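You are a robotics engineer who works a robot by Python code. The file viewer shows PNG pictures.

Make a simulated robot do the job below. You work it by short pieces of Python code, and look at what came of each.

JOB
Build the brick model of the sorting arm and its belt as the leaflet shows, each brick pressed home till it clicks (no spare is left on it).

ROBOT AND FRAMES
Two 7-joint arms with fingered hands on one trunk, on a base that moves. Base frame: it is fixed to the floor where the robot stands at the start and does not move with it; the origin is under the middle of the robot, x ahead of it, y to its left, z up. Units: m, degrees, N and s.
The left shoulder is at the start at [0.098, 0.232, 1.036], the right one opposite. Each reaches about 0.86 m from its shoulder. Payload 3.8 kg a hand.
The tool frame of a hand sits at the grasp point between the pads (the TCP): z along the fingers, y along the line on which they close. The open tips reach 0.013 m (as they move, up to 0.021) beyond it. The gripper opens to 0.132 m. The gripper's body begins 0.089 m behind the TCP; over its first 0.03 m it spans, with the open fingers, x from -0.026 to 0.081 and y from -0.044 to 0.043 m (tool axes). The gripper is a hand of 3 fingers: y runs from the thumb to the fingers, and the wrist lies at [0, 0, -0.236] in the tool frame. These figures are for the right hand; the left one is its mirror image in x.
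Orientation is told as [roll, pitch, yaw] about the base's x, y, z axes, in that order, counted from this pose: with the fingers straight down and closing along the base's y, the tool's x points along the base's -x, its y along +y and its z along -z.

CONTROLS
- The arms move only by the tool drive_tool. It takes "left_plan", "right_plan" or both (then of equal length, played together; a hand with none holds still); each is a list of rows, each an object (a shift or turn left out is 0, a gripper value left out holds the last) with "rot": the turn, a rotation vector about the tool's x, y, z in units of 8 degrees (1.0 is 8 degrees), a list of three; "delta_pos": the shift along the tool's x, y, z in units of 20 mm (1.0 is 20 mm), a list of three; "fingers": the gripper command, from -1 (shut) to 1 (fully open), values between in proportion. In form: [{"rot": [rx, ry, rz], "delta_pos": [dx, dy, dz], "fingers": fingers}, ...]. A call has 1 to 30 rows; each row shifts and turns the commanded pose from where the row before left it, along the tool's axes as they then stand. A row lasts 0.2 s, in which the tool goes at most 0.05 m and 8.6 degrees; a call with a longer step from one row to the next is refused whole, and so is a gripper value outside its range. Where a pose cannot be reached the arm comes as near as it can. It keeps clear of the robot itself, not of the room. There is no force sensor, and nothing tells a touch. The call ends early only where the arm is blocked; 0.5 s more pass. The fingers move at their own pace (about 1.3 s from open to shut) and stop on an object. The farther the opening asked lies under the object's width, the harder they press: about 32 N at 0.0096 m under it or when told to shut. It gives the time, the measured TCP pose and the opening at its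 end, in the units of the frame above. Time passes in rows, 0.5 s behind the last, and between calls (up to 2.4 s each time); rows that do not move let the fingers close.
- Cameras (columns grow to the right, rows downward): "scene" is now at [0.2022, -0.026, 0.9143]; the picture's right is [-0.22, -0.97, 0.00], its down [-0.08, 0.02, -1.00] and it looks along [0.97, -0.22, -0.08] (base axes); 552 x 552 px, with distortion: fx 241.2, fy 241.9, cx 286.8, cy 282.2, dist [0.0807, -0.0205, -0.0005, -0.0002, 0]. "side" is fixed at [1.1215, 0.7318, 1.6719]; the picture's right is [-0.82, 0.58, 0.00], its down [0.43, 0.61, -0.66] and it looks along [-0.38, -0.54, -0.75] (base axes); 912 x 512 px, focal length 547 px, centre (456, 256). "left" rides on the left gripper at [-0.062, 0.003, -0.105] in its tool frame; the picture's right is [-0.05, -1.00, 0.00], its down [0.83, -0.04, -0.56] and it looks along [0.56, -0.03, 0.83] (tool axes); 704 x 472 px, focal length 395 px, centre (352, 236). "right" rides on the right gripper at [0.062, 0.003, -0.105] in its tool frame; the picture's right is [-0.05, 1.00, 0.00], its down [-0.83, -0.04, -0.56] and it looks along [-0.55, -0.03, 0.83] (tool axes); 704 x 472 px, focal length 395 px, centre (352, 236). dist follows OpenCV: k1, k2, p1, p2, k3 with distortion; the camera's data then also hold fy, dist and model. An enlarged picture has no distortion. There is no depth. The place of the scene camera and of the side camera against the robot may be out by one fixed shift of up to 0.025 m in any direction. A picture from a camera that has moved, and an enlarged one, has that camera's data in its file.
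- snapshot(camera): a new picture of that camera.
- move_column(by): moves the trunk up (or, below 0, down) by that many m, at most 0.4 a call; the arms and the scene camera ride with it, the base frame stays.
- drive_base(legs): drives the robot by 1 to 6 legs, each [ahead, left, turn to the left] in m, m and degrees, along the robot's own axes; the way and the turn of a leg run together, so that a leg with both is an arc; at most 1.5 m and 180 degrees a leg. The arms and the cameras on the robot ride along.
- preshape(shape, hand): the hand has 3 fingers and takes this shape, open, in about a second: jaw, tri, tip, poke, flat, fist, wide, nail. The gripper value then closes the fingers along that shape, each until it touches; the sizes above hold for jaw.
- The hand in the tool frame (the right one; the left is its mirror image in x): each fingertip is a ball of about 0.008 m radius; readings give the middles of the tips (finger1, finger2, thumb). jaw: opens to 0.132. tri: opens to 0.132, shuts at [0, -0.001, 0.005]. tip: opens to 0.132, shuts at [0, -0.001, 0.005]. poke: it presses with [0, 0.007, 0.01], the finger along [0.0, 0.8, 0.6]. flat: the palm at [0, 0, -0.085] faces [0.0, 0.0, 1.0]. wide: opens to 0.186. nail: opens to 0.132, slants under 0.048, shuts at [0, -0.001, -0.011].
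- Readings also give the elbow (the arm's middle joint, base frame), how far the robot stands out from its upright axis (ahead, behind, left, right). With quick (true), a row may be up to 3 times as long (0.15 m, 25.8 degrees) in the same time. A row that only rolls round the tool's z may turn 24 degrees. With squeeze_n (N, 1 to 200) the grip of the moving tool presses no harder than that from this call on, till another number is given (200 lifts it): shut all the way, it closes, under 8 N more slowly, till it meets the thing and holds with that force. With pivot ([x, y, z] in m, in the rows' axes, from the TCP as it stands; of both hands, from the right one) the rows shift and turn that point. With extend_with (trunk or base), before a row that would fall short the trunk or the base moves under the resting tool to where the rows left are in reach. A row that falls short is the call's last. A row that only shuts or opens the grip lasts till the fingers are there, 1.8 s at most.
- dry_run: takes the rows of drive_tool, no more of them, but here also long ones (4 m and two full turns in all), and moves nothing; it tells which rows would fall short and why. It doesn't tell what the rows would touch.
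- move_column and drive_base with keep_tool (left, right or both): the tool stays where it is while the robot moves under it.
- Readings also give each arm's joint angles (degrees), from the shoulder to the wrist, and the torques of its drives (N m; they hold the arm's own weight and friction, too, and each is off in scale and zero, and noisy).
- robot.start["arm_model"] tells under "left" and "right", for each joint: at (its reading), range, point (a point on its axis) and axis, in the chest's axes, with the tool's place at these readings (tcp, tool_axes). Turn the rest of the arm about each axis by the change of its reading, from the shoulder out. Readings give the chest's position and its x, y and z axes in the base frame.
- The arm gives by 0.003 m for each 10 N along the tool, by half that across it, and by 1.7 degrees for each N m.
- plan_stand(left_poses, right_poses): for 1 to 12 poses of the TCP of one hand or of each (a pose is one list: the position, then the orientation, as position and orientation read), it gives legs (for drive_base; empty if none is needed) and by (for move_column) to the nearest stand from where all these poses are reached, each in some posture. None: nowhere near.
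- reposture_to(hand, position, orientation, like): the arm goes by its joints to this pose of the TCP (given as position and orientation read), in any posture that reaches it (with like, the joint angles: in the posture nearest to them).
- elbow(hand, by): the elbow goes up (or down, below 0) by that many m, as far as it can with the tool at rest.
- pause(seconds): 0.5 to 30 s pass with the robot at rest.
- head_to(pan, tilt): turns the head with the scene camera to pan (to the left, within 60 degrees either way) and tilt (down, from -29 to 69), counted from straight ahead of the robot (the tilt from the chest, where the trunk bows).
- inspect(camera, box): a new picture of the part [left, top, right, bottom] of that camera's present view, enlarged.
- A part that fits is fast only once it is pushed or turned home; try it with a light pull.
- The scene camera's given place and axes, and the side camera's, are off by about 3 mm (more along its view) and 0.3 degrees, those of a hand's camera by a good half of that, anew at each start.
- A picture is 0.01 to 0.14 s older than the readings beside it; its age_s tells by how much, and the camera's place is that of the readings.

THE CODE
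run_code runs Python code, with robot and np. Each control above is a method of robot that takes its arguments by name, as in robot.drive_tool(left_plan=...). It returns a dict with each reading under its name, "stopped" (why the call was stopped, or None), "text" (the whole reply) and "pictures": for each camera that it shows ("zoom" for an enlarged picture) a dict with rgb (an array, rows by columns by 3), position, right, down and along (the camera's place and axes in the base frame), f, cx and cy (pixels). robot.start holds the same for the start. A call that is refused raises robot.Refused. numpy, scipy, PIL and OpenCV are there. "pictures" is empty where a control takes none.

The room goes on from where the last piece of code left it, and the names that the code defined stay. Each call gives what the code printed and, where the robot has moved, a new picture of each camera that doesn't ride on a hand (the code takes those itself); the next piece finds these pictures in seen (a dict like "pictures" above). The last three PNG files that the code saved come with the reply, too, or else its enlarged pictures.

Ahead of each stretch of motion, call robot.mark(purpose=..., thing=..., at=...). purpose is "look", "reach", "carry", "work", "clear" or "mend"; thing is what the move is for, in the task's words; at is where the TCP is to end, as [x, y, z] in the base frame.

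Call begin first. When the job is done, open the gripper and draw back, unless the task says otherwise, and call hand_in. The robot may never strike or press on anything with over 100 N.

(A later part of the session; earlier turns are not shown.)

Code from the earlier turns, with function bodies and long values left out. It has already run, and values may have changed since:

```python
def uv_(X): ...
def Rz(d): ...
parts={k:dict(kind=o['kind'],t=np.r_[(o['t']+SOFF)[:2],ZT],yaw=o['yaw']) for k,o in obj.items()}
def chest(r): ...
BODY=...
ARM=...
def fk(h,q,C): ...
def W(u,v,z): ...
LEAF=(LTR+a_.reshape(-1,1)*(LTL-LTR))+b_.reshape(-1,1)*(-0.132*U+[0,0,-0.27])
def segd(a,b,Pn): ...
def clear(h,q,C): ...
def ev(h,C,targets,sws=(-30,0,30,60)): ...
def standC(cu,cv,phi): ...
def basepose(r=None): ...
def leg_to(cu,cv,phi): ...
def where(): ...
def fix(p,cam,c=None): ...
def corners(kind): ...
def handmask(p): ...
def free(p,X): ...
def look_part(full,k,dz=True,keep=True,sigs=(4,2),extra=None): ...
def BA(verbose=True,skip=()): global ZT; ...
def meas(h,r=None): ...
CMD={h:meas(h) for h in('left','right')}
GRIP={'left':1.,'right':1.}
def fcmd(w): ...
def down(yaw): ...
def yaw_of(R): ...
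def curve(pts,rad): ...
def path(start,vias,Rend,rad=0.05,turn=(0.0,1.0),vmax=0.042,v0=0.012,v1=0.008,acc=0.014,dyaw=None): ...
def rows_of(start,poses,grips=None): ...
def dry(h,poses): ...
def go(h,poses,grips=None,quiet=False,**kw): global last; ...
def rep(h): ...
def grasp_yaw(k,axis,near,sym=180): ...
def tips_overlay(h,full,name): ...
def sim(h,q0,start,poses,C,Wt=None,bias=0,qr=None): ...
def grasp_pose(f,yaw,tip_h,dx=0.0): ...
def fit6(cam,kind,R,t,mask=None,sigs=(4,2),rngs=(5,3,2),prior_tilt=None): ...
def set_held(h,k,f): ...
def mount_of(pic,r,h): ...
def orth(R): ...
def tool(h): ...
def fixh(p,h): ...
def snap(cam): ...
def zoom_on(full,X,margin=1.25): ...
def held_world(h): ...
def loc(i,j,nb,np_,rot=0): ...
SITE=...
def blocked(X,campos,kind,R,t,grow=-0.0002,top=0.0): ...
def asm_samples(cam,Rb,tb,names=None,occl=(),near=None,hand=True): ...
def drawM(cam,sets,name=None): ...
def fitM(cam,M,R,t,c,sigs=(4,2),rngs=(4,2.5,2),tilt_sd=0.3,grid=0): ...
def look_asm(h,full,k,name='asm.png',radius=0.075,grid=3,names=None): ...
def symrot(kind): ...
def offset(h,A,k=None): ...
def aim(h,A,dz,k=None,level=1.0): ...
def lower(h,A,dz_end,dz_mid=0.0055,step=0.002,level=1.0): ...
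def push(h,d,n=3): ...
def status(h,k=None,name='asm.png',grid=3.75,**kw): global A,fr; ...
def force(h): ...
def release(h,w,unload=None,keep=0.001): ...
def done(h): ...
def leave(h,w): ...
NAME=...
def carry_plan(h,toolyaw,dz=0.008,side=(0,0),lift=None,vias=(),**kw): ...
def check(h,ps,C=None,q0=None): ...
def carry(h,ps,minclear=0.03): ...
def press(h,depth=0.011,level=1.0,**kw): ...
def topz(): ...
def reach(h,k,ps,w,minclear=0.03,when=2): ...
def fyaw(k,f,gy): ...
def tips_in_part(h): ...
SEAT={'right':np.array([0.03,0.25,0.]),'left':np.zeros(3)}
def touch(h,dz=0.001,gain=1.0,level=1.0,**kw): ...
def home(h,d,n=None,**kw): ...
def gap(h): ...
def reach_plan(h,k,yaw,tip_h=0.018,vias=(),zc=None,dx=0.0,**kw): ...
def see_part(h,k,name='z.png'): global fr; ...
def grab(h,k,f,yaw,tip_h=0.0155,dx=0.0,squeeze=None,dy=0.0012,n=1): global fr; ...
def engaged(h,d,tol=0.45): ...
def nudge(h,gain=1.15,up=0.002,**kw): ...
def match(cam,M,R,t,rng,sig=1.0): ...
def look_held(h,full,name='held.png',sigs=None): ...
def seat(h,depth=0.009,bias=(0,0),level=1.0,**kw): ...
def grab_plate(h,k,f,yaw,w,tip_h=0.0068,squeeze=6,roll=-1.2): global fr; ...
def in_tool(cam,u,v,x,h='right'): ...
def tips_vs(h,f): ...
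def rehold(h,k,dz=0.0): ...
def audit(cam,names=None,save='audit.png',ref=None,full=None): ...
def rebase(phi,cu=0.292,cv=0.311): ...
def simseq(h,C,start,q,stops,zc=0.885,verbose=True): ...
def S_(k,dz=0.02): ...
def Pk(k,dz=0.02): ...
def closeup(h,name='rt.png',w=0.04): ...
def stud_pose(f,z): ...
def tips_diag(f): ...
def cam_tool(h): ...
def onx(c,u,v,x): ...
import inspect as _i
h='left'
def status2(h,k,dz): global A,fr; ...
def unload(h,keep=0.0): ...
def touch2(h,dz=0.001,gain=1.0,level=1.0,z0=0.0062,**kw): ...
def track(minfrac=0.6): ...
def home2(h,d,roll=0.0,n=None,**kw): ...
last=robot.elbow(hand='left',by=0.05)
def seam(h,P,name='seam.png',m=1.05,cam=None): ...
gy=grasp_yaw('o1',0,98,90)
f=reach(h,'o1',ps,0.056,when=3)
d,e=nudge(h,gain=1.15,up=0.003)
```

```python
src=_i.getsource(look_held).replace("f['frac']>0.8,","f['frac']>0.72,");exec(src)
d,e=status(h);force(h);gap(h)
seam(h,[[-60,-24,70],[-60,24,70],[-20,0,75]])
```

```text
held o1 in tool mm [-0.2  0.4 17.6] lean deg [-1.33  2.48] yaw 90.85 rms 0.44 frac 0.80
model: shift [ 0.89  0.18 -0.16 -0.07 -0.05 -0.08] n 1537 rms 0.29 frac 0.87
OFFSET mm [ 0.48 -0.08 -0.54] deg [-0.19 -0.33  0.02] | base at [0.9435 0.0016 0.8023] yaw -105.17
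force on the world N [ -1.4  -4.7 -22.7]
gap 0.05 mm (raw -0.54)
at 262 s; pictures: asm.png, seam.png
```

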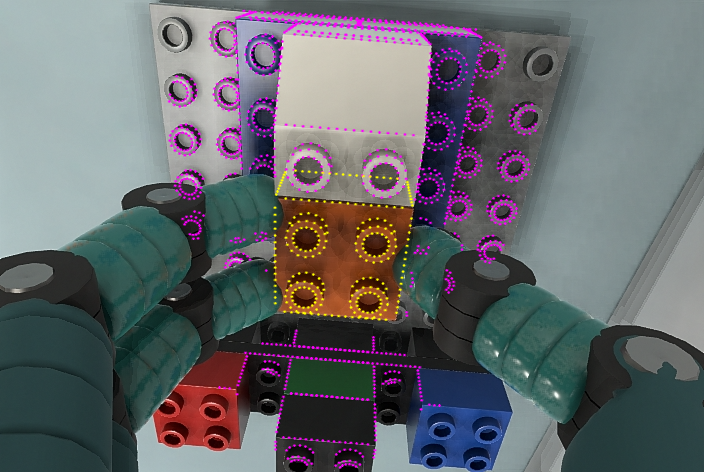

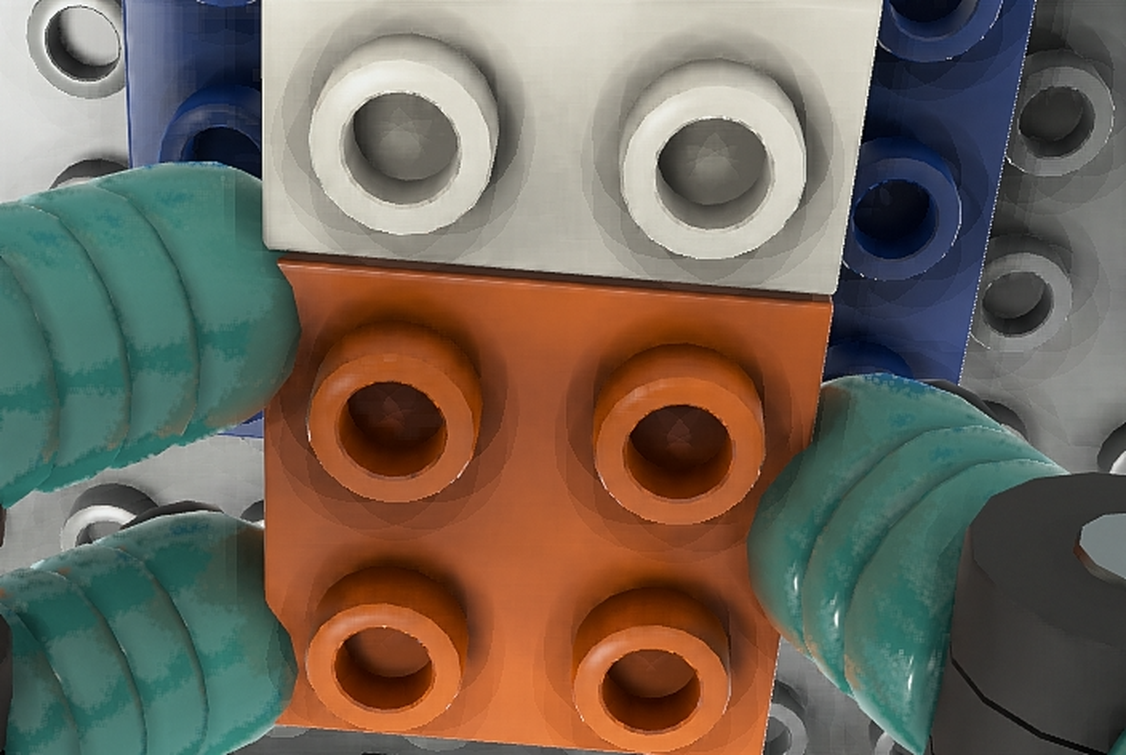

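```python
leave(h,0.056)
gy=grasp_yaw('w22',0,110,90);ps=reach_plan(h,'w22',gy,zc=0.905);print(gy);check(h,ps)
print([ (np.round(uv_(p[0]),3).tolist(),round(yaw_of(p[1]))) for p in ps])
qs=sim(h,last[h+'_joint angles'],CMD[h],ps,chest(last));print([round(clear(h,q,chest(last)),3) for q in qs])
```

```text
109.86191757953998
16 rows; min clearance 0.052; swivel [33. 32. 30. 26. 28. 40. 40.] end q [  99.  121. -136.  113.  -89.   46.   69.]
every row is in reach
[([0.883, 0.357, 0.882], 76), ([0.879, 0.366, 0.901], 76), ([0.866, 0.395, 0.905], 77), ([0.85, 0.43, 0.905], 80), ([0.833, 0.466, 0.905], 83), ([0.817, 0.502, 0.905], 87), ([0.8, 0.538, 0.905], 91), ([0.784, 0.574, 0.905], 96), ([0.768, 0.61, 0.905], 100), ([0.751, 0.646, 0.905], 104), ([0.735, 0.682, 0.905], 107), ([0.719, 0.718, 0.905], 110), ([0.709, 0.739, 0.88], 110), ([0.709, 0.739, 0.852], 110), ([0.709, 0.739, 0.833], 110), ([0.709, 0.739, 0.825], 110)]
[np.float64(0.1), np.float64(0.108), np.float64(0.115), np.float64(0.121), np.float64(0.127), np.float64(0.133), np.float64(0.119), np.float64(0.102), np.float64(0.085), np.float64(0.067), np.float64(0.052), np.float64(0.052), np.float64(0.059), np.float64(0.058), np.float64(0.056), np.float64(0.055)]
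at 264 s; pictures: scene, side
```

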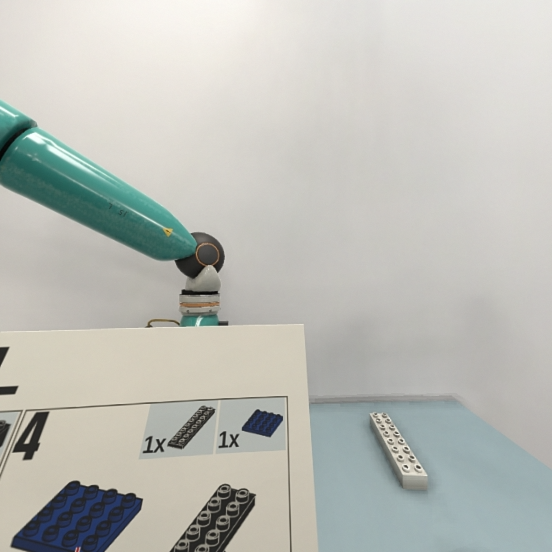

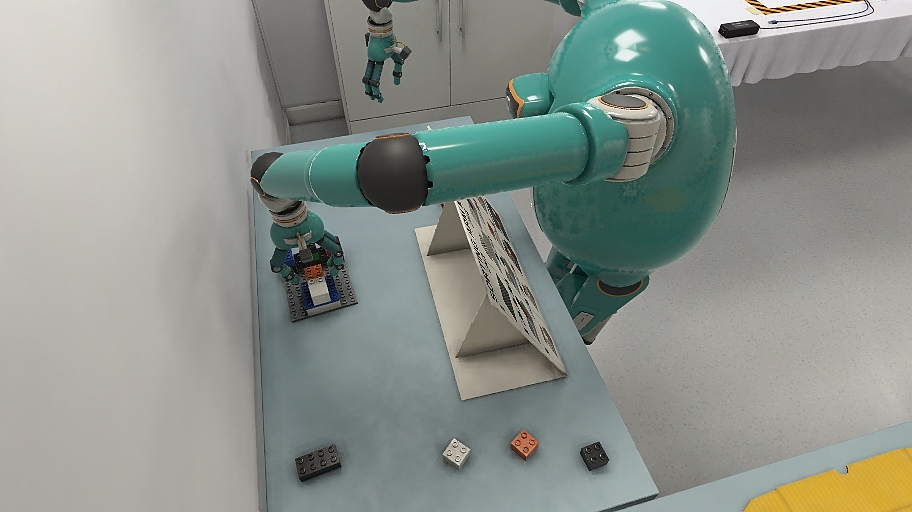

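```python
f=reach(h,'w22',ps,0.056,when=3);track(0.45);r_=audit('side',['bp','k4','wC','s2','o1'])
```

```text
16 rows; min clearance 0.052; swivel [33. 32. 30. 26. 28. 40. 40.] end q [  99.  121. -136.  113.  -89.   46.   69.]
every row is in reach
t 267.6 stopped None | pos [0.9197 0.452  0.8281] err mm [0.7 0.  3.3] rot err [ 0.06  0.13 -0.46] width 0.0555
   q [86.1, 118.7, -125.4, 113.0, -86.2, 43.2, 67.9] swivel 44 leaflet clearance 0.056 chest z 1.1802 tips [[-0.0118, 0.0358, 0.006], [0.0122, 0.0346, 0.005], [-0.0002, -0.0374, 0.0044]]
seen w22 [-0.4  0.1  0.7] yaw -0.18 rms 0.35 frac 0.95 in tool [-0.9  0.5 24.9]
track: base [0.9442 0.002  0.7999] yaw -104.96 frac 0.98
base [0.9442 0.0021 0.7999] yaw -104.98 rms 0.19 frac 0.97
  bp     height -0.05 mm, lean -0.16 0.11 deg, n 457, frac 0.97
  k4     height 0.18 mm, lean -0.33 -0.49 deg, n 248, frac 0.93
  wC     height 1.28 mm, lean 0.18 -1.63 deg, n 82, frac 0.94
  s2     height -0.14 mm, lean -0.13 0.41 deg, n 178, frac 0.94
  o1     height 0.17 mm, lean -0.08 -0.39 deg, n 225, frac 0.97
at 268 s; pictures: scene, side, z.png, audit.png
```

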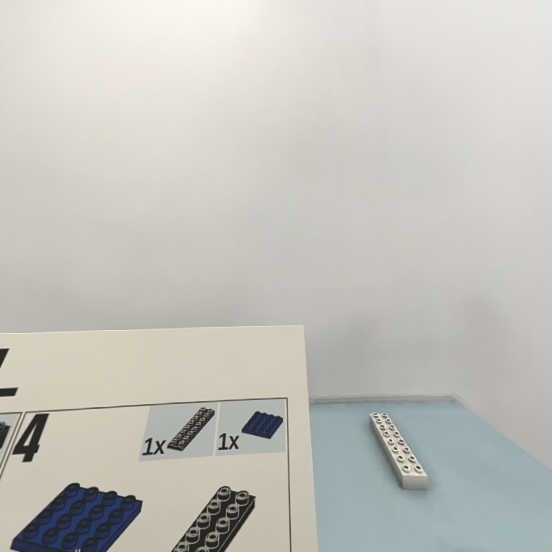

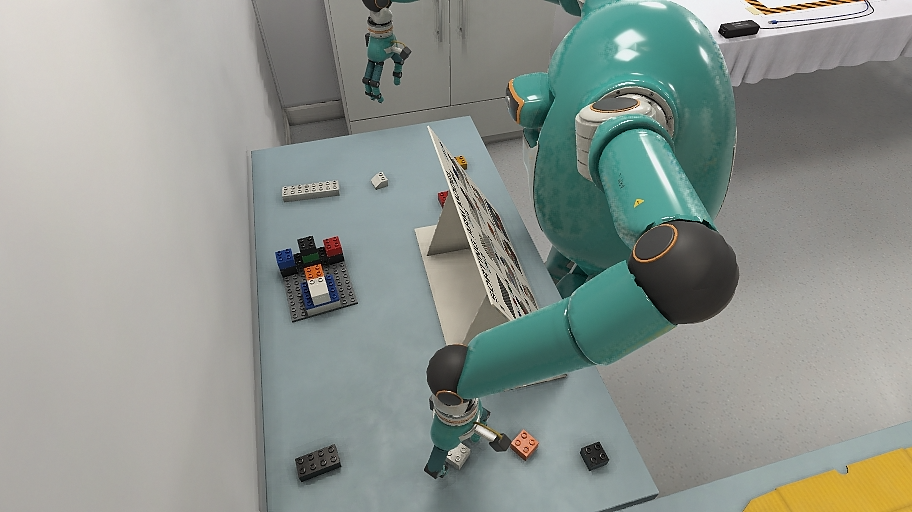

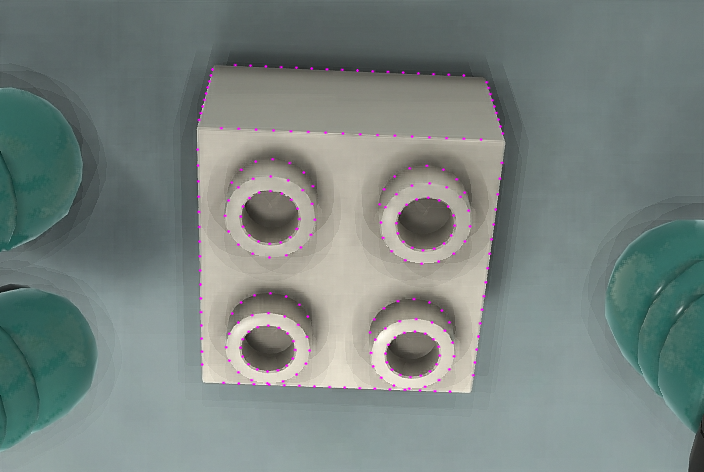

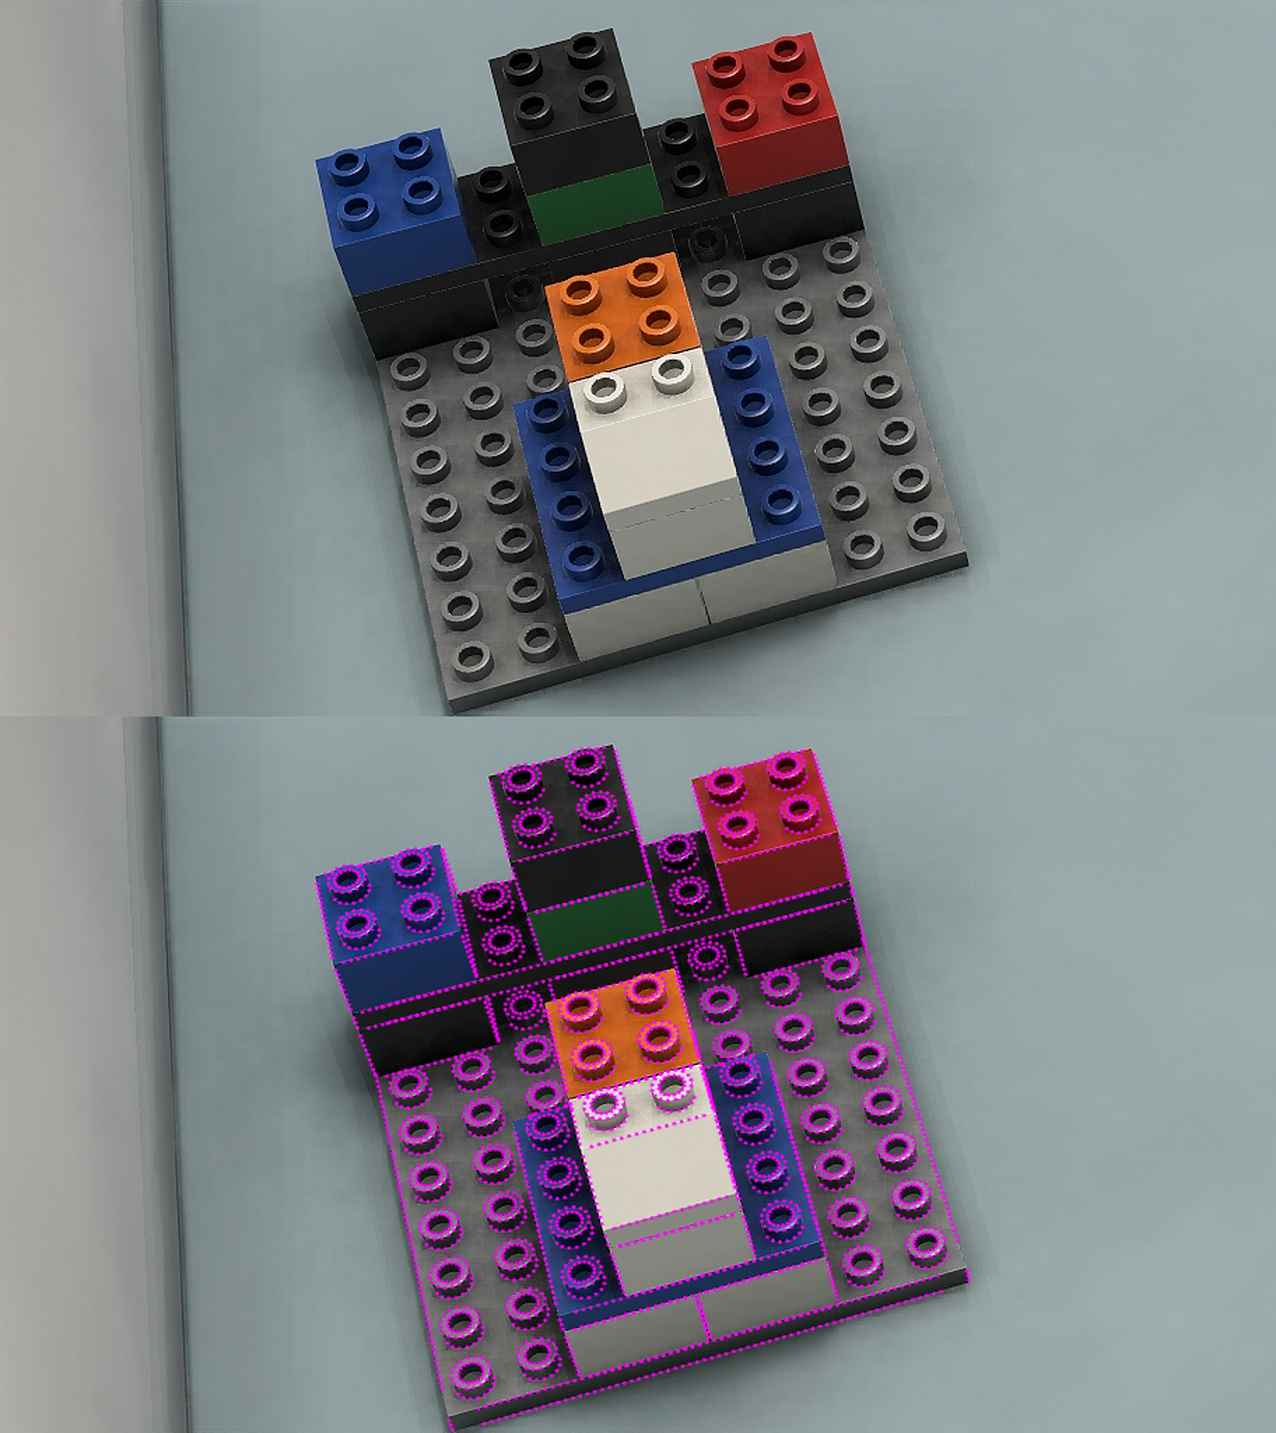

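```python
grab(h,'w22',f,fyaw('w22',f,gy))
SEAT['left']=np.array([0.3,0.0,0.0])
d,e=carry(h,carry_plan(h,75,dz=0.0065,side=(-0.0005,-0.0007),lift=0.922));print(tips_in_part(h).tolist())
```

```text
t 269.7 stopped None | pos [0.9204 0.4522 0.8235] err mm [ 3.3 -0.1  3.1] rot err [ 0.13  0.09 -0.23] width 0.0273
   q [85.8, 118.3, -125.8, 112.9, -86.4, 42.4, 68.7] swivel 44 leaflet clearance 0.055 chest z 1.1802 tips [[-0.012, 0.0193, 0.005], [0.0116, 0.0213, 0.0055], [-0.0001, -0.0223, 0.0032]]
held w22 in tool mm [-0.3 -0.2 20.9] lean deg [0.11 0.2 ] yaw 90.96 rms 0.30 frac 0.91
tips [[19.7, -11.4, 16.0], [21.3, 12.2, 15.5], [-22.1, -0.2, 17.7]]
16 rows; min clearance 0.051; swivel [42. 27. 25. 25. 25. 25. 25.] end q [  96.   63. -100.   85.  -76.   68.   67.]
every row is in reach
t 273.3 stopped None | pos [0.9522 0.0308 0.9012] err mm [ 1.  -2.1  1.1] rot err [ 0.25  0.15 -0.19] width 0.0275
   q [94.7, 63.4, -97.4, 85.0, -77.5, 69.4, 67.7] swivel 23 leaflet clearance 0.090 chest z 1.1797 tips [[-0.012, 0.0193, 0.005], [0.0114, 0.0208, 0.0047], [0.0001, -0.0211, 0.0027]]
held w22 in tool mm [-0.3 -0.  21.1] lean deg [-0.06 -0.9 ] yaw 90.89 rms 0.32 frac 0.91
model: shift [-0.14 -0.02  0.23 -0.04  0.02  0.05] n 958 rms 0.38 frac 0.90
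OFFSET mm [1.46 0.61 7.01] deg [-1.26  0.02 -0.18] | base at [0.9435 0.0018 0.8025] yaw -105.13
[[19.8, -11.4, 15.8], [20.9, 12.1, 16.1], [-20.8, 0.1, 18.8]]
at 273 s; pictures: scene, side, held.png, asm.png
```

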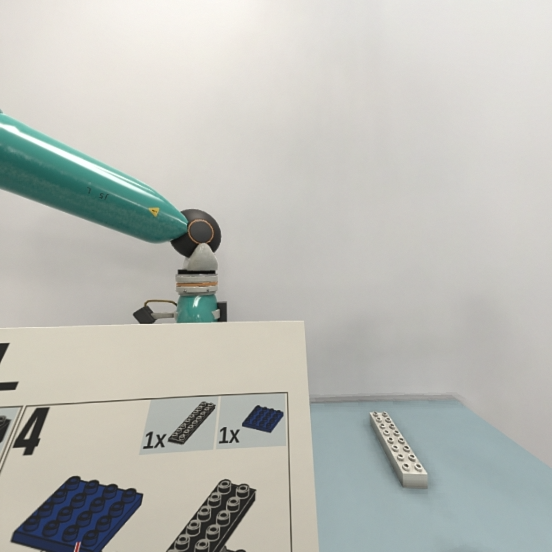

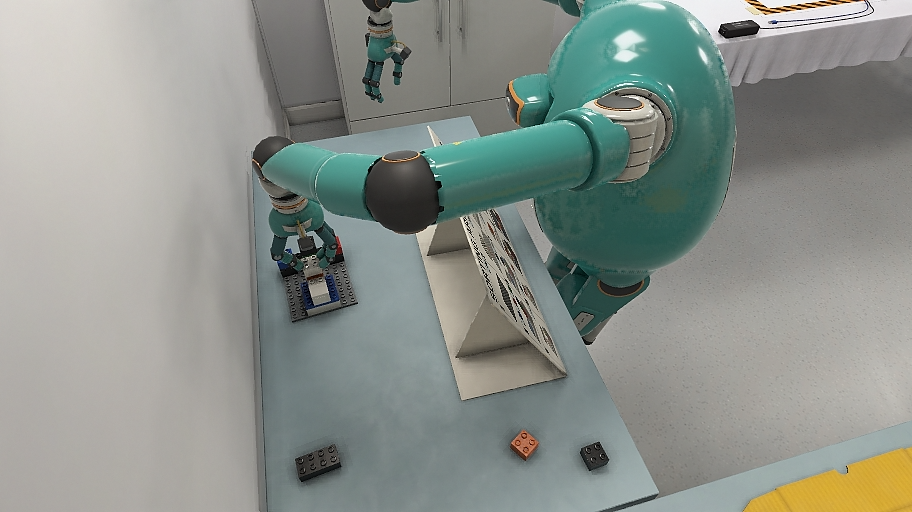

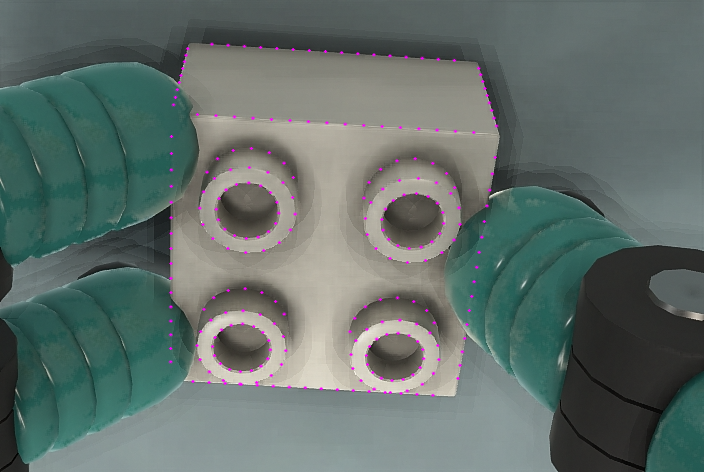

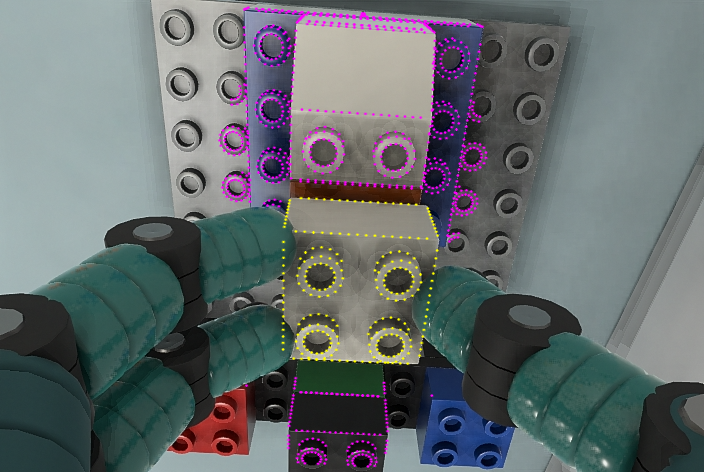

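```python
d,e=touch2(h,dz=0.0008,gain=0.8)
if engaged(h,d): d,e=home2(h,0.013,roll=1.5)
```

```text
t 274.3 stopped None | pos [0.9507 0.0336 0.8973] err mm [ 0.2 -0.5  3.4] rot err [ 0.08  0.14 -0.36] width 0.0276
   q [94.5, 64.1, -97.8, 86.9, -79.3, 67.9, 69.4] swivel 23 leaflet clearance 0.090 chest z 1.1798 tips [[-0.012, 0.0193, 0.005], [0.0114, 0.0208, 0.0047], [0.0001, -0.0211, 0.0027]]
held w22 in tool mm [-0.4 -0.1 20.9] lean deg [ 0.08 -0.74] yaw 90.75 rms 0.36 frac 0.88
model: shift [-1.37 -1.04 -0.3  -0.09  0.   -0.06] n 914 rms 0.35 frac 0.90
OFFSET mm [ 0.31 -0.01  3.02] deg [ 0.28 -0.11  0.  ] | base at [0.9428 0.0034 0.8022] yaw -105.19
force on the world N [ 0.  -0.4 -3.5]
t 275.5 stopped None | pos [0.9513 0.0319 0.8924] err mm [ 0.8 -2.2 11.5] rot err [-0.06 -0.02 -0.16] width 0.0279
   q [93.5, 63.1, -97.3, 84.6, -77.9, 68.4, 67.7] swivel 23 leaflet clearance 0.088 chest z 1.1805 tips [[-0.012, 0.0193, 0.005], [0.0114, 0.0208, 0.0047], [0.0001, -0.0211, 0.0027]]
held w22 in tool mm [-0.5 -0.4 19.5] lean deg [-0.01  0.25] yaw 90.92 rms 0.35 frac 0.90
model: shift [-0.42 -0.37 -0.19 -0.07  0.02 -0.08] n 915 rms 0.36 frac 0.90
OFFSET mm [ 0.37 -0.01 -0.27] deg [-0.06 -0.21  0.03] | base at [0.9432 0.0023 0.8023] yaw -105.20
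force on the world N [ -1.2  -2.  -16.6]
[[19.8, -11.1, 14.6], [20.9, 12.3, 14.9], [-20.8, 0.3, 16.7]]
gap -0.15 mm (raw -0.27)
at 276 s; pictures: scene, side, asm.png
```

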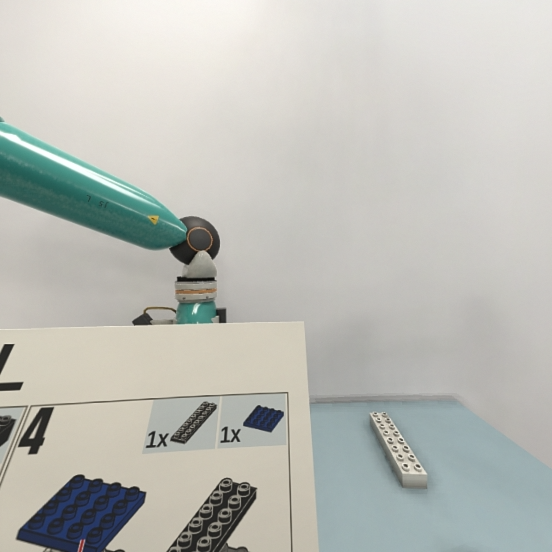

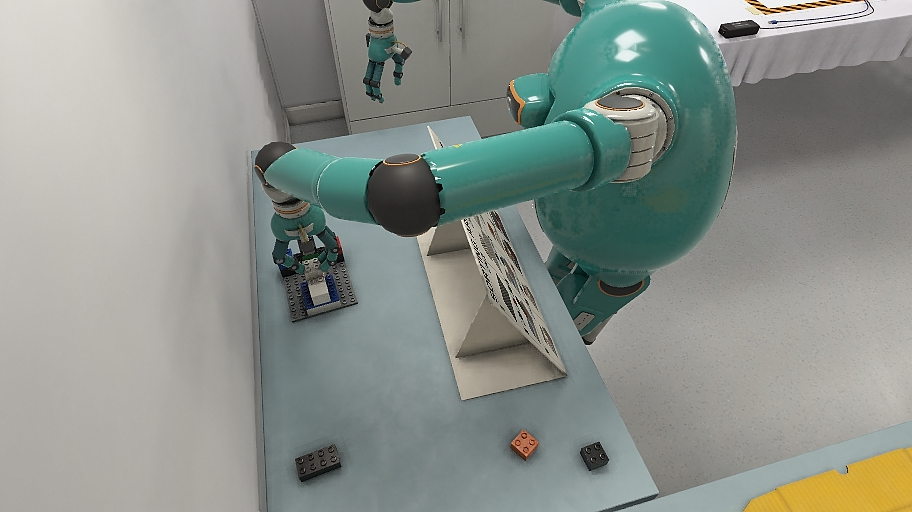

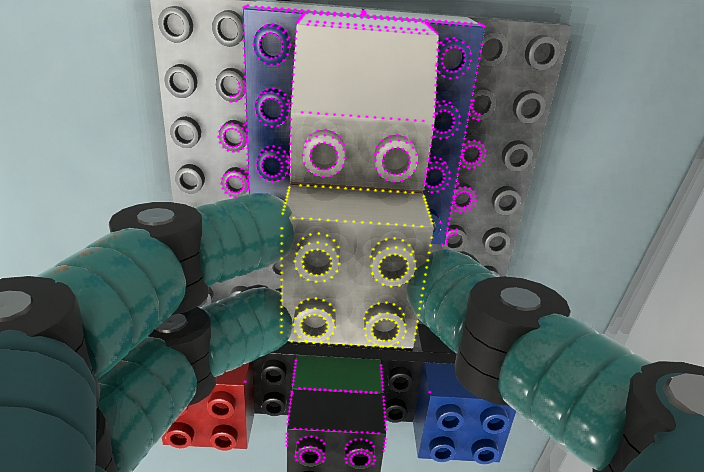

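```python
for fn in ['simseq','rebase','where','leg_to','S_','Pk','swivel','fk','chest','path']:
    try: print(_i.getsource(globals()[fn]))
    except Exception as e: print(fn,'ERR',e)
print(ARM['left']['rng'].tolist());print(LEAF.shape, np.round([uv_(LEAF[0]),uv_(LEAF[-1])],3))
p,R,pts,_=fk('left',last['left_joint angles'],chest(last));print(np.round([uv_(x) for x in pts],3))
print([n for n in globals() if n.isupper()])
```

```text
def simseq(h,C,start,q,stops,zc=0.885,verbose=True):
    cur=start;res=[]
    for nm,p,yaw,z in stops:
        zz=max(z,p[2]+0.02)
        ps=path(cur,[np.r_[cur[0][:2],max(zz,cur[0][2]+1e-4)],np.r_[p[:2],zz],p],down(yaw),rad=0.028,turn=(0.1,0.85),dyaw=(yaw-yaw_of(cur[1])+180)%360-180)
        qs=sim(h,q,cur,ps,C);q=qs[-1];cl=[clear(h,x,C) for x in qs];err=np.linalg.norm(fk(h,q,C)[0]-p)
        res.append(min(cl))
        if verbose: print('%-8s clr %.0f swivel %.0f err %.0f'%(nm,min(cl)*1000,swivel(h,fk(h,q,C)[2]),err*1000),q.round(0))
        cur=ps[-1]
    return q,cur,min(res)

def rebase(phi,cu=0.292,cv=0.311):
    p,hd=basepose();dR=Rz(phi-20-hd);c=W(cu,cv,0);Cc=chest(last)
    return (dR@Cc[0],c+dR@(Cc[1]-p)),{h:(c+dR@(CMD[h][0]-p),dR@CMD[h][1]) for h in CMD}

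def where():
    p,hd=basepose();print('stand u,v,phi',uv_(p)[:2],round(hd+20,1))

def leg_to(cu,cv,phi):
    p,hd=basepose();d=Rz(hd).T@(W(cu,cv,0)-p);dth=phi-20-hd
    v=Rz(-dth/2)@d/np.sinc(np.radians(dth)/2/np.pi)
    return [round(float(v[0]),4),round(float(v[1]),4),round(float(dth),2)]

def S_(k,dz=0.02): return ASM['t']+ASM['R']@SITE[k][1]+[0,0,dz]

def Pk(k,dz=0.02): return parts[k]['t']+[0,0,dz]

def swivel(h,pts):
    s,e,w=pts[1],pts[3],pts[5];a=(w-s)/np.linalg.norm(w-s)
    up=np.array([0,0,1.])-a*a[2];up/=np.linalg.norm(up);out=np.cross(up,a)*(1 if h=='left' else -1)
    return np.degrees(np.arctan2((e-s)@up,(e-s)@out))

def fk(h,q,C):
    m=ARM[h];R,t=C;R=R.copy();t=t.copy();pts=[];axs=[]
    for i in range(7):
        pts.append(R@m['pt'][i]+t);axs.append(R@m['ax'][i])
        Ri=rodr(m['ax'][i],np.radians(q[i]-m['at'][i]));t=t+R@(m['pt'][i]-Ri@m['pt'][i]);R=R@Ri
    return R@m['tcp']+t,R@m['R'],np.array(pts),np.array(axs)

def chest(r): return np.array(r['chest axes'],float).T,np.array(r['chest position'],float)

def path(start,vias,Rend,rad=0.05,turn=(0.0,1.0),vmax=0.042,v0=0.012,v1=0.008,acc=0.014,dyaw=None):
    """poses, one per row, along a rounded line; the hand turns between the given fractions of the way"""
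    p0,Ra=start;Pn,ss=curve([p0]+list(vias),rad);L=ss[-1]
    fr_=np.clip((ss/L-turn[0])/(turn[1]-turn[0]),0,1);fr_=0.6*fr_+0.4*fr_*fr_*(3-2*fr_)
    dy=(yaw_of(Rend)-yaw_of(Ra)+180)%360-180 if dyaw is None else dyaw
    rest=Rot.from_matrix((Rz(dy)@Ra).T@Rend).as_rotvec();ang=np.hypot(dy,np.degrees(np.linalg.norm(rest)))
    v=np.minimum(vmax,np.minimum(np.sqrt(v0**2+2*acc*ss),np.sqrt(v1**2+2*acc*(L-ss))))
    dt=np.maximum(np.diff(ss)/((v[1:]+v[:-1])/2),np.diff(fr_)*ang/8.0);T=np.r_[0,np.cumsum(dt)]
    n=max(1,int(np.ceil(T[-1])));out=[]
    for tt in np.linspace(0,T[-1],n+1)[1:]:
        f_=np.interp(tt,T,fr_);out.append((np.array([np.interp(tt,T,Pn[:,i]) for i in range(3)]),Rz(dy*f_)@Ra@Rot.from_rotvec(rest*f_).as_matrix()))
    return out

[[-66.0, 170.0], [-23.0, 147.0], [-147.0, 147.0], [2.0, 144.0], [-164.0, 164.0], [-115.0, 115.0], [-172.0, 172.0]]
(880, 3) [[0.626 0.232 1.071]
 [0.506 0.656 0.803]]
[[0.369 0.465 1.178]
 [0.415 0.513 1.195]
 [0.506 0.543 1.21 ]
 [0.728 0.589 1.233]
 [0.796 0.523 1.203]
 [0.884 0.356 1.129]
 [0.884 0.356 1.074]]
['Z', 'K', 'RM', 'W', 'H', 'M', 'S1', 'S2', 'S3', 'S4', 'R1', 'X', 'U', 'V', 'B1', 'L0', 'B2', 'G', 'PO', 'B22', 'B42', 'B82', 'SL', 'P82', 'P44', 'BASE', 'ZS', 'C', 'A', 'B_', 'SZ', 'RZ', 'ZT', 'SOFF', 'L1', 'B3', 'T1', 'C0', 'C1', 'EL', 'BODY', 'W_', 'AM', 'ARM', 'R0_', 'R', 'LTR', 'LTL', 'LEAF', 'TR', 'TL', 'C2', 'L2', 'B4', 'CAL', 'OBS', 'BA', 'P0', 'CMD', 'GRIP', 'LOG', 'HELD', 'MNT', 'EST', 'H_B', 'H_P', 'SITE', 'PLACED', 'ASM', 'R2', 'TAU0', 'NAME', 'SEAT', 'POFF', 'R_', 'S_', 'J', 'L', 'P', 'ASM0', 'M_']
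at 276 s; pictures: none, as the robot has not moved
```

```python
print(BODY if not hasattr(BODY,'shape') or BODY.size<60 else BODY.shape)
where()
import itertools
def trial(phi,cu=0.292,cv=0.311,sw=None,verbose=True,stops=None):
    C,cm=rebase(phi,cu,cv)
    # arm keeps its joints while the base turns; tool first lifted
    q=np.array(last['left_joint angles'],float);start=cm['left']
    return simseq('left',C,start,q,stops,verbose=verbose)
def near(k,axis,nr,sym): return grasp_yaw(k,axis,nr,sym)
zc=0.95
stops=[('yellow',Pk('yellow'),73,zc),('S yel',S_('yellow'),75,zc),('w82',Pk('w82'),near('w82',1,100,180),zc),('S w82',S_('w82'),75,zc),
 ('s1',Pk('s1',0.014),near('s1',1,100,360),zc+0.02),('S s1',S_('s1',0.014),75,zc+0.02),('k5',Pk('k5'),74,zc+0.02)]
print([(s[0],round(s[2])) for s in stops], parts['s1']['yaw'], SITE['s1'][0].round(1).tolist())
for phi in (-24.4,-35,-45):
    print('phi',phi);trial(phi,stops=stops)
```

```text
(4800, 3)
stand u,v,phi [0.293 0.314] -24.4
[('yellow', 73), ('S yel', 75), ('w82', 155), ('S w82', 75), ('s1', -9), ('S s1', 75), ('k5', 74)] -8.654331366695194 [[1.0, 0.0, 0.0], [0.0, 1.0, 0.0], [0.0, 0.0, 1.0]]
phi -24.4
yellow   clr -3 swivel 23 err 12 [105.   6. -99.  87. -85.  63. 128.]
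S yel    clr 21 swivel 21 err 12 [ 96.  51. -95.  73. -77.  72.  68.]
w82      clr 18 swivel 20 err 41 [ 94.   9. -95.  24. -73.  74. 142.]
S w82    clr 28 swivel 18 err 41 [ 94.  67. -91.  92. -80.  74.  72.]
s1       clr 41 swivel 13 err 41 [ 94.  22. -91.  78. -89.  71.  21.]
S s1     clr 49 swivel 17 err 41 [ 97.  59. -90.  85. -79.  77.  73.]
k5       clr -49 swivel 29 err 238 [ 71. 147. -83. 141. -72.  69.  36.]
phi -35
yellow   clr 34 swivel 24 err 12 [ 104.   16. -101.   96.  -88.   61.  138.]
S yel    clr 21 swivel 24 err 12 [ 95.  68. -99.  87. -77.  69.  75.]
w82      clr 26 swivel 26 err 12 [  92.   18. -101.   25.  -67.   73.  143.]
S w82    clr 38 swivel 24 err 12 [ 96.  77. -99.  93. -77.  69.  73.]
s1       clr 51 swivel 18 err 12 [ 93.  31. -95.  78. -86.  67.  22.]
S s1     clr 58 swivel 23 err 12 [ 98.  69. -98.  87. -76.  72.  74.]
k5       clr -37 swivel 121 err 150 [ -52.  146.  -46.  130.  101.   26. -131.]
phi -45
yellow   clr 66 swivel 24 err 12 [ 102.   26. -103.  104.  -91.   61.  147.]
S yel    clr 21 swivel 27 err 12 [  94.   84. -103.   97.  -78.   65.   78.]
w82      clr 60 swivel 31 err 12 [  92.   41. -105.   55.  -68.   65.  158.]
S w82    clr 66 swivel 26 err 12 [  96.   92. -104.  103.  -78.   67.   76.]
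s1       clr 63 swivel 21 err 12 [ 92.  44. -98.  90. -88.  64.  30.]
S s1     clr 68 swivel 24 err 12 [  98.   85. -102.   98.  -76.   69.   78.]
k5       clr -33 swivel 139 err 12 [ -51.  113.  -78.  125.   95.   46. -152.]
at 276 s; pictures: none, as the robot has not moved
```

```python
C=chest(last);qR=np.array(last['right_joint angles'],float);qL=np.array(last['left_joint angles'],float)
cW=W(0.292,0.311,0);dphi=27+24.4
def pre(p): return cW+Rz(-dphi)@(p-cW)
Cr,_=rebase(27)
for gyY,psi in ((-17,-15),(-107,-15),(-107,-105),(-17,75)):
    print('--- yellow grasp',gyY,'place',psi)
    hov=S_('yellow',0.02+0.045)
    q,cur,c=simseq('right',C,CMD['right'],qR,[('yellow',Pk('yellow'),gyY,0.89),('pre',pre(hov),psi-dphi,0.93)])
    print('turn clearance',[round(clear('right',q,rebase(p)[0]),3) for p in (-24,-10,5,15,27)])
    cur=(hov,down(psi))
    simseq('right',Cr,cur,q,[('S yel',S_('yellow'),psi,0.9),('w82',Pk('w82'),-25,0.93),('S w82',S_('w82'),-105,0.94),('s1',Pk('s1',0.014),-9,0.96),('S s1',S_('s1',0.014),-105,0.96)])
```

```text
--- yellow grasp -17 place -15
yellow   clr 133 swivel -4 err 1 [ 64.  55. -74. 128.  67. -84. -31.]
pre      clr 133 swivel -2 err 1 [ 75.  64. -61.  86.  87. -90. -30.]
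turn clearance [np.float64(0.341), np.float64(0.264), np.float64(0.197), np.float64(0.175), np.float64(0.151)]
S yel    clr 145 swivel -1 err 4 [ 72.  62. -63.  85.  85. -86. -31.]
w82      clr 148 swivel 19 err 4 [ 49.  88. -63.  93.  91. -65. -40.]
S w82    clr 126 swivel -3 err 4 [ 76.  56. -63.  82.  85. -89.  62.]
s1       clr 83 swivel 32 err 4 [ 43. 102. -71. 129.  76. -53. -30.]
S s1     clr 93 swivel -2 err 4 [ 74.  64. -61.  86.  86. -89.  60.]
--- yellow grasp -107 place -15
yellow   clr 103 swivel -7 err 1 [ 61.  54. -70. 128.  66. -87.  58.]
pre      clr 106 swivel -4 err 1 [ 74.  63. -59.  86.  86. -91. -30.]
turn clearance [np.float64(0.341), np.float64(0.264), np.float64(0.197), np.float64(0.175), np.float64(0.149)]
S yel    clr 144 swivel -3 err 4 [ 70.  62. -60.  85.  83. -87. -31.]
w82      clr 146 swivel 18 err 4 [ 47.  87. -60.  93.  90. -66. -40.]
S w82    clr 124 swivel -5 err 4 [ 75.  56. -61.  81.  83. -90.  62.]
s1       clr 83 swivel 32 err 4 [ 40. 102. -67. 129.  76. -54. -30.]
S s1     clr 93 swivel -4 err 4 [ 72.  63. -59.  86.  85. -90.  60.]
--- yellow grasp -107 place -105
yellow   clr 103 swivel -7 err 1 [ 61.  54. -70. 128.  66. -87.  58.]
pre      clr 106 swivel -5 err 1 [ 72.  63. -57.  86.  85. -93.  60.]
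turn clearance [np.float64(0.348), np.float64(0.279), np.float64(0.225), np.float64(0.208), np.float64(0.148)]
S yel    clr 142 swivel -4 err 4 [ 69.  61. -58.  85.  82. -88.  59.]
w82      clr 145 swivel 17 err 4 [ 45.  87. -57.  93.  89. -68. -40.]
S w82    clr 122 swivel -7 err 4 [ 74.  55. -59.  81.  82. -91.  62.]
s1       clr 83 swivel 31 err 4 [ 37. 102. -64. 129.  76. -54. -30.]
S s1     clr 93 swivel -6 err 4 [ 71.  62. -56.  86.  84. -92.  60.]
--- yellow grasp -17 place 75
yellow   clr 133 swivel -4 err 1 [ 64.  55. -74. 128.  67. -84. -31.]
pre      clr 133 swivel -1 err 1 [  76.   64.  -63.   86.   88.  -89. -120.]
turn clearance [np.float64(0.361), np.float64(0.285), np.float64(0.225), np.float64(0.208), np.float64(0.152)]
S yel    clr 146 swivel 0 err 4 [  73.   63.  -64.   85.   85.  -85. -120.]
w82      clr 149 swivel 21 err 4 [ 51.  88. -66.  93.  91. -64. -40.]
S w82    clr 129 swivel -1 err 4 [ 78.  57. -66.  82.  86. -87.  63.]
s1       clr 83 swivel 33 err 4 [ 46. 102. -74. 129.  76. -53. -29.]
S s1     clr 93 swivel -0 err 4 [ 75.  64. -64.  86.  88. -88.  60.]
at 276 s; pictures: none, as the robot has not moved
```

```python
def go2(plans,grips=None,**kw):
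    global last
    grips=grips or {};n=max(len(v) for v in plans.values());a={}
    for hh,ps in plans.items():
        ps=list(ps)+[ps[-1]]*(n-len(ps));gs=list(grips.get(hh,[]));gs+=[None]*(n-len(gs))
        a[hh+'_plan']=rows_of(CMD[hh],ps,gs)
    r=robot.drive_tool(**a,**kw);last=r
    for hh,ps in plans.items():
        CMD[hh]=ps[-1];g=[x for x in grips.get(hh,[]) if x is not None]
        if g: GRIP[hh]=g[-1]
        rep(hh)
    return r
leave('left',0.056)
robot.mark(purpose='reach',thing=NAME['yellow'],at=list(map(float,Pk('yellow',0.023))))
last=robot.preshape(shape='jaw',hand='right');GRIP['right']=1.0
C=chest(last)
for zz in (0.96,0.98,1.0):
    psL=path(CMD['left'],[np.r_[CMD['left'][0][:2],zz]],down(yaw_of(CMD['left'][1])),v0=0.008,v1=0.006,acc=0.01)
    q=sim('left',last['left_joint angles'],CMD['left'],psL,C)[-1]
    print(zz,len(psL),q.round(0),[round(clear('left',q,rebase(p)[0]),3) for p in (-24,-15,-5,5,10,15,20,27)])
print(meas('right')[0]-CMD['right'][0])
```

```text
0.96 5 [100.  67. -95.  87. -75.  75.  68.] [np.float64(0.108), np.float64(0.118), np.float64(0.123), np.float64(0.09), np.float64(0.068), np.float64(0.053), np.float64(0.058), np.float64(0.092)]
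0.98 5 [102.  67. -95.  87. -74.  78.  68.] [np.float64(0.113), np.float64(0.124), np.float64(0.134), np.float64(0.09), np.float64(0.068), np.float64(0.053), np.float64(0.058), np.float64(0.092)]
1.0 6 [104.  68. -94.  87. -73.  80.  67.] [np.float64(0.118), np.float64(0.131), np.float64(0.145), np.float64(0.094), np.float64(0.068), np.float64(0.053), np.float64(0.058), np.float64(0.092)]
[ 1.3e-03 -1.0e-04 -1.0e-03]
at 278 s; pictures: scene, side
```

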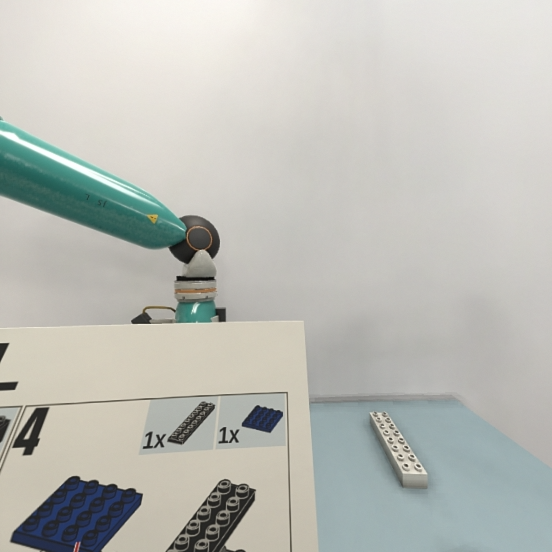

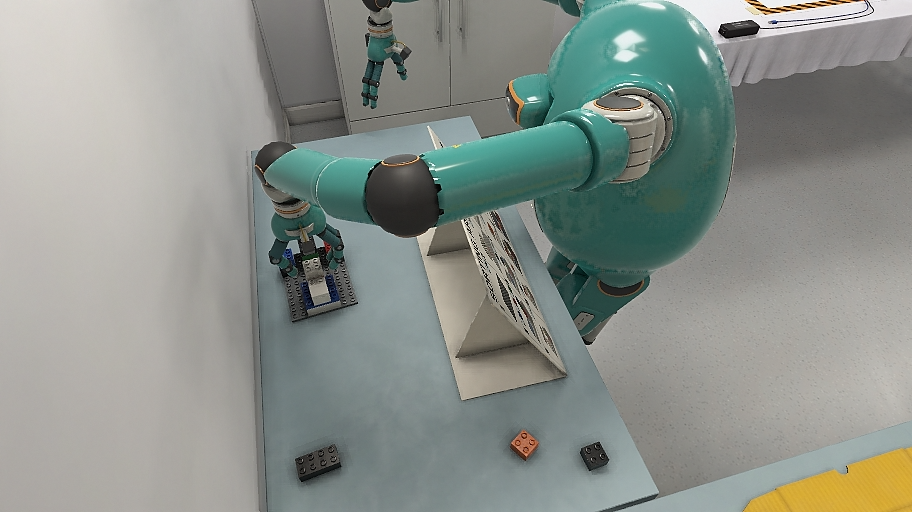

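```python
p0=CMD['left'][0];rad_=(p0-cW)*[1,1,0];rad_/=np.linalg.norm(rad_)
pL=np.r_[p0[:2],1.0]+rad_*0.032
psL=path(CMD['left'],[np.r_[p0[:2],0.945],pL],down(yaw_of(CMD['left'][1])),rad=0.02,v0=0.006,v1=0.004,acc=0.006,vmax=0.02)
q=sim('left',last['left_joint angles'],CMD['left'],psL,C)[-1];print(len(psL),[round(clear('left',q,rebase(p)[0]),3) for p in (-24,-15,-5,5,10,15,20,27)])
h='right';gy=grasp_yaw('yellow',0,-17,90);psR=reach_plan(h,'yellow',gy,zc=0.885)
cL,okL=check('left',psL);cR,okR=check(h,psR);assert okL and okR and min(cL,cR)>0.04
robot.mark(purpose='reach',thing=NAME['yellow'],at=list(map(float,psR[-1][0])))
go2({'left':psL,'right':psR},{'right':[None,None,fcmd(0.056)]})
f=see_part(h,'yellow');track(0.45);r_=audit('side',['k4','s2','o1','w22'],save=None)
```

```text
8 [np.float64(0.113), np.float64(0.124), np.float64(0.141), np.float64(0.123), np.float64(0.097), np.float64(0.085), np.float64(0.089), np.float64(0.119)]
8 rows; min clearance 0.089; swivel [23. 21. 19. 19.] end q [103.  65. -94.  77. -72.  81.  61.]
every row is in reach
12 rows; min clearance 0.133; swivel [-0.  0. -1. -3. -4.] end q [ 65.  55. -73. 129.  67. -85. -30.]
every row is in reach
t 281.5 stopped None | pos [0.9811 0.0243 1.0012] err mm [-0.2 -1.2  1.2] rot err [-0.05  0.22 -0.16] width 0.0561
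   q [102.1, 64.1, -94.1, 76.4, -71.9, 81.1, 60.7] swivel 19 leaflet clearance 0.114 chest z 1.1802 tips [[-0.0127, 0.0359, 0.005], [0.0113, 0.0368, 0.005], [-0.0001, -0.037, 0.0042]]
t 281.5 stopped None | pos [ 0.5001 -0.1296  0.8262] err mm [1.6 0.3 1.9] rot err [0.15 0.16 0.03] width 0.0557
   q [64.4, 55.1, -72.9, 128.1, 68.2, -84.9, -31.3] swivel -4 leaflet clearance 0.134 chest z 1.1802 tips [[0.0116, 0.0357, 0.0052], [-0.0118, 0.0352, 0.0052], [-0.0004, -0.0372, 0.0045]]
seen yellow [0.9 0.9 1.3] yaw -0.06 rms 0.39 frac 0.93 in tool [ 1.7 -0.9 24.1]
track: base [0.9441 0.0023 0.8   ] yaw -104.95 frac 0.98
base [0.9441 0.0024 0.8   ] yaw -104.96 rms 0.19 frac 0.97
  k4     height 0.19 mm, lean -0.30 -0.48 deg, n 248, frac 0.94
  s2     height -0.33 mm, lean -0.14 0.96 deg, n 178, frac 0.90
  o1     height -0.62 mm, lean 0.34 -0.01 deg, n 44, frac 0.86
  w22    height 0.12 mm, lean -0.19 -0.09 deg, n 248, frac 0.92
at 282 s; pictures: scene, side, z.png
```

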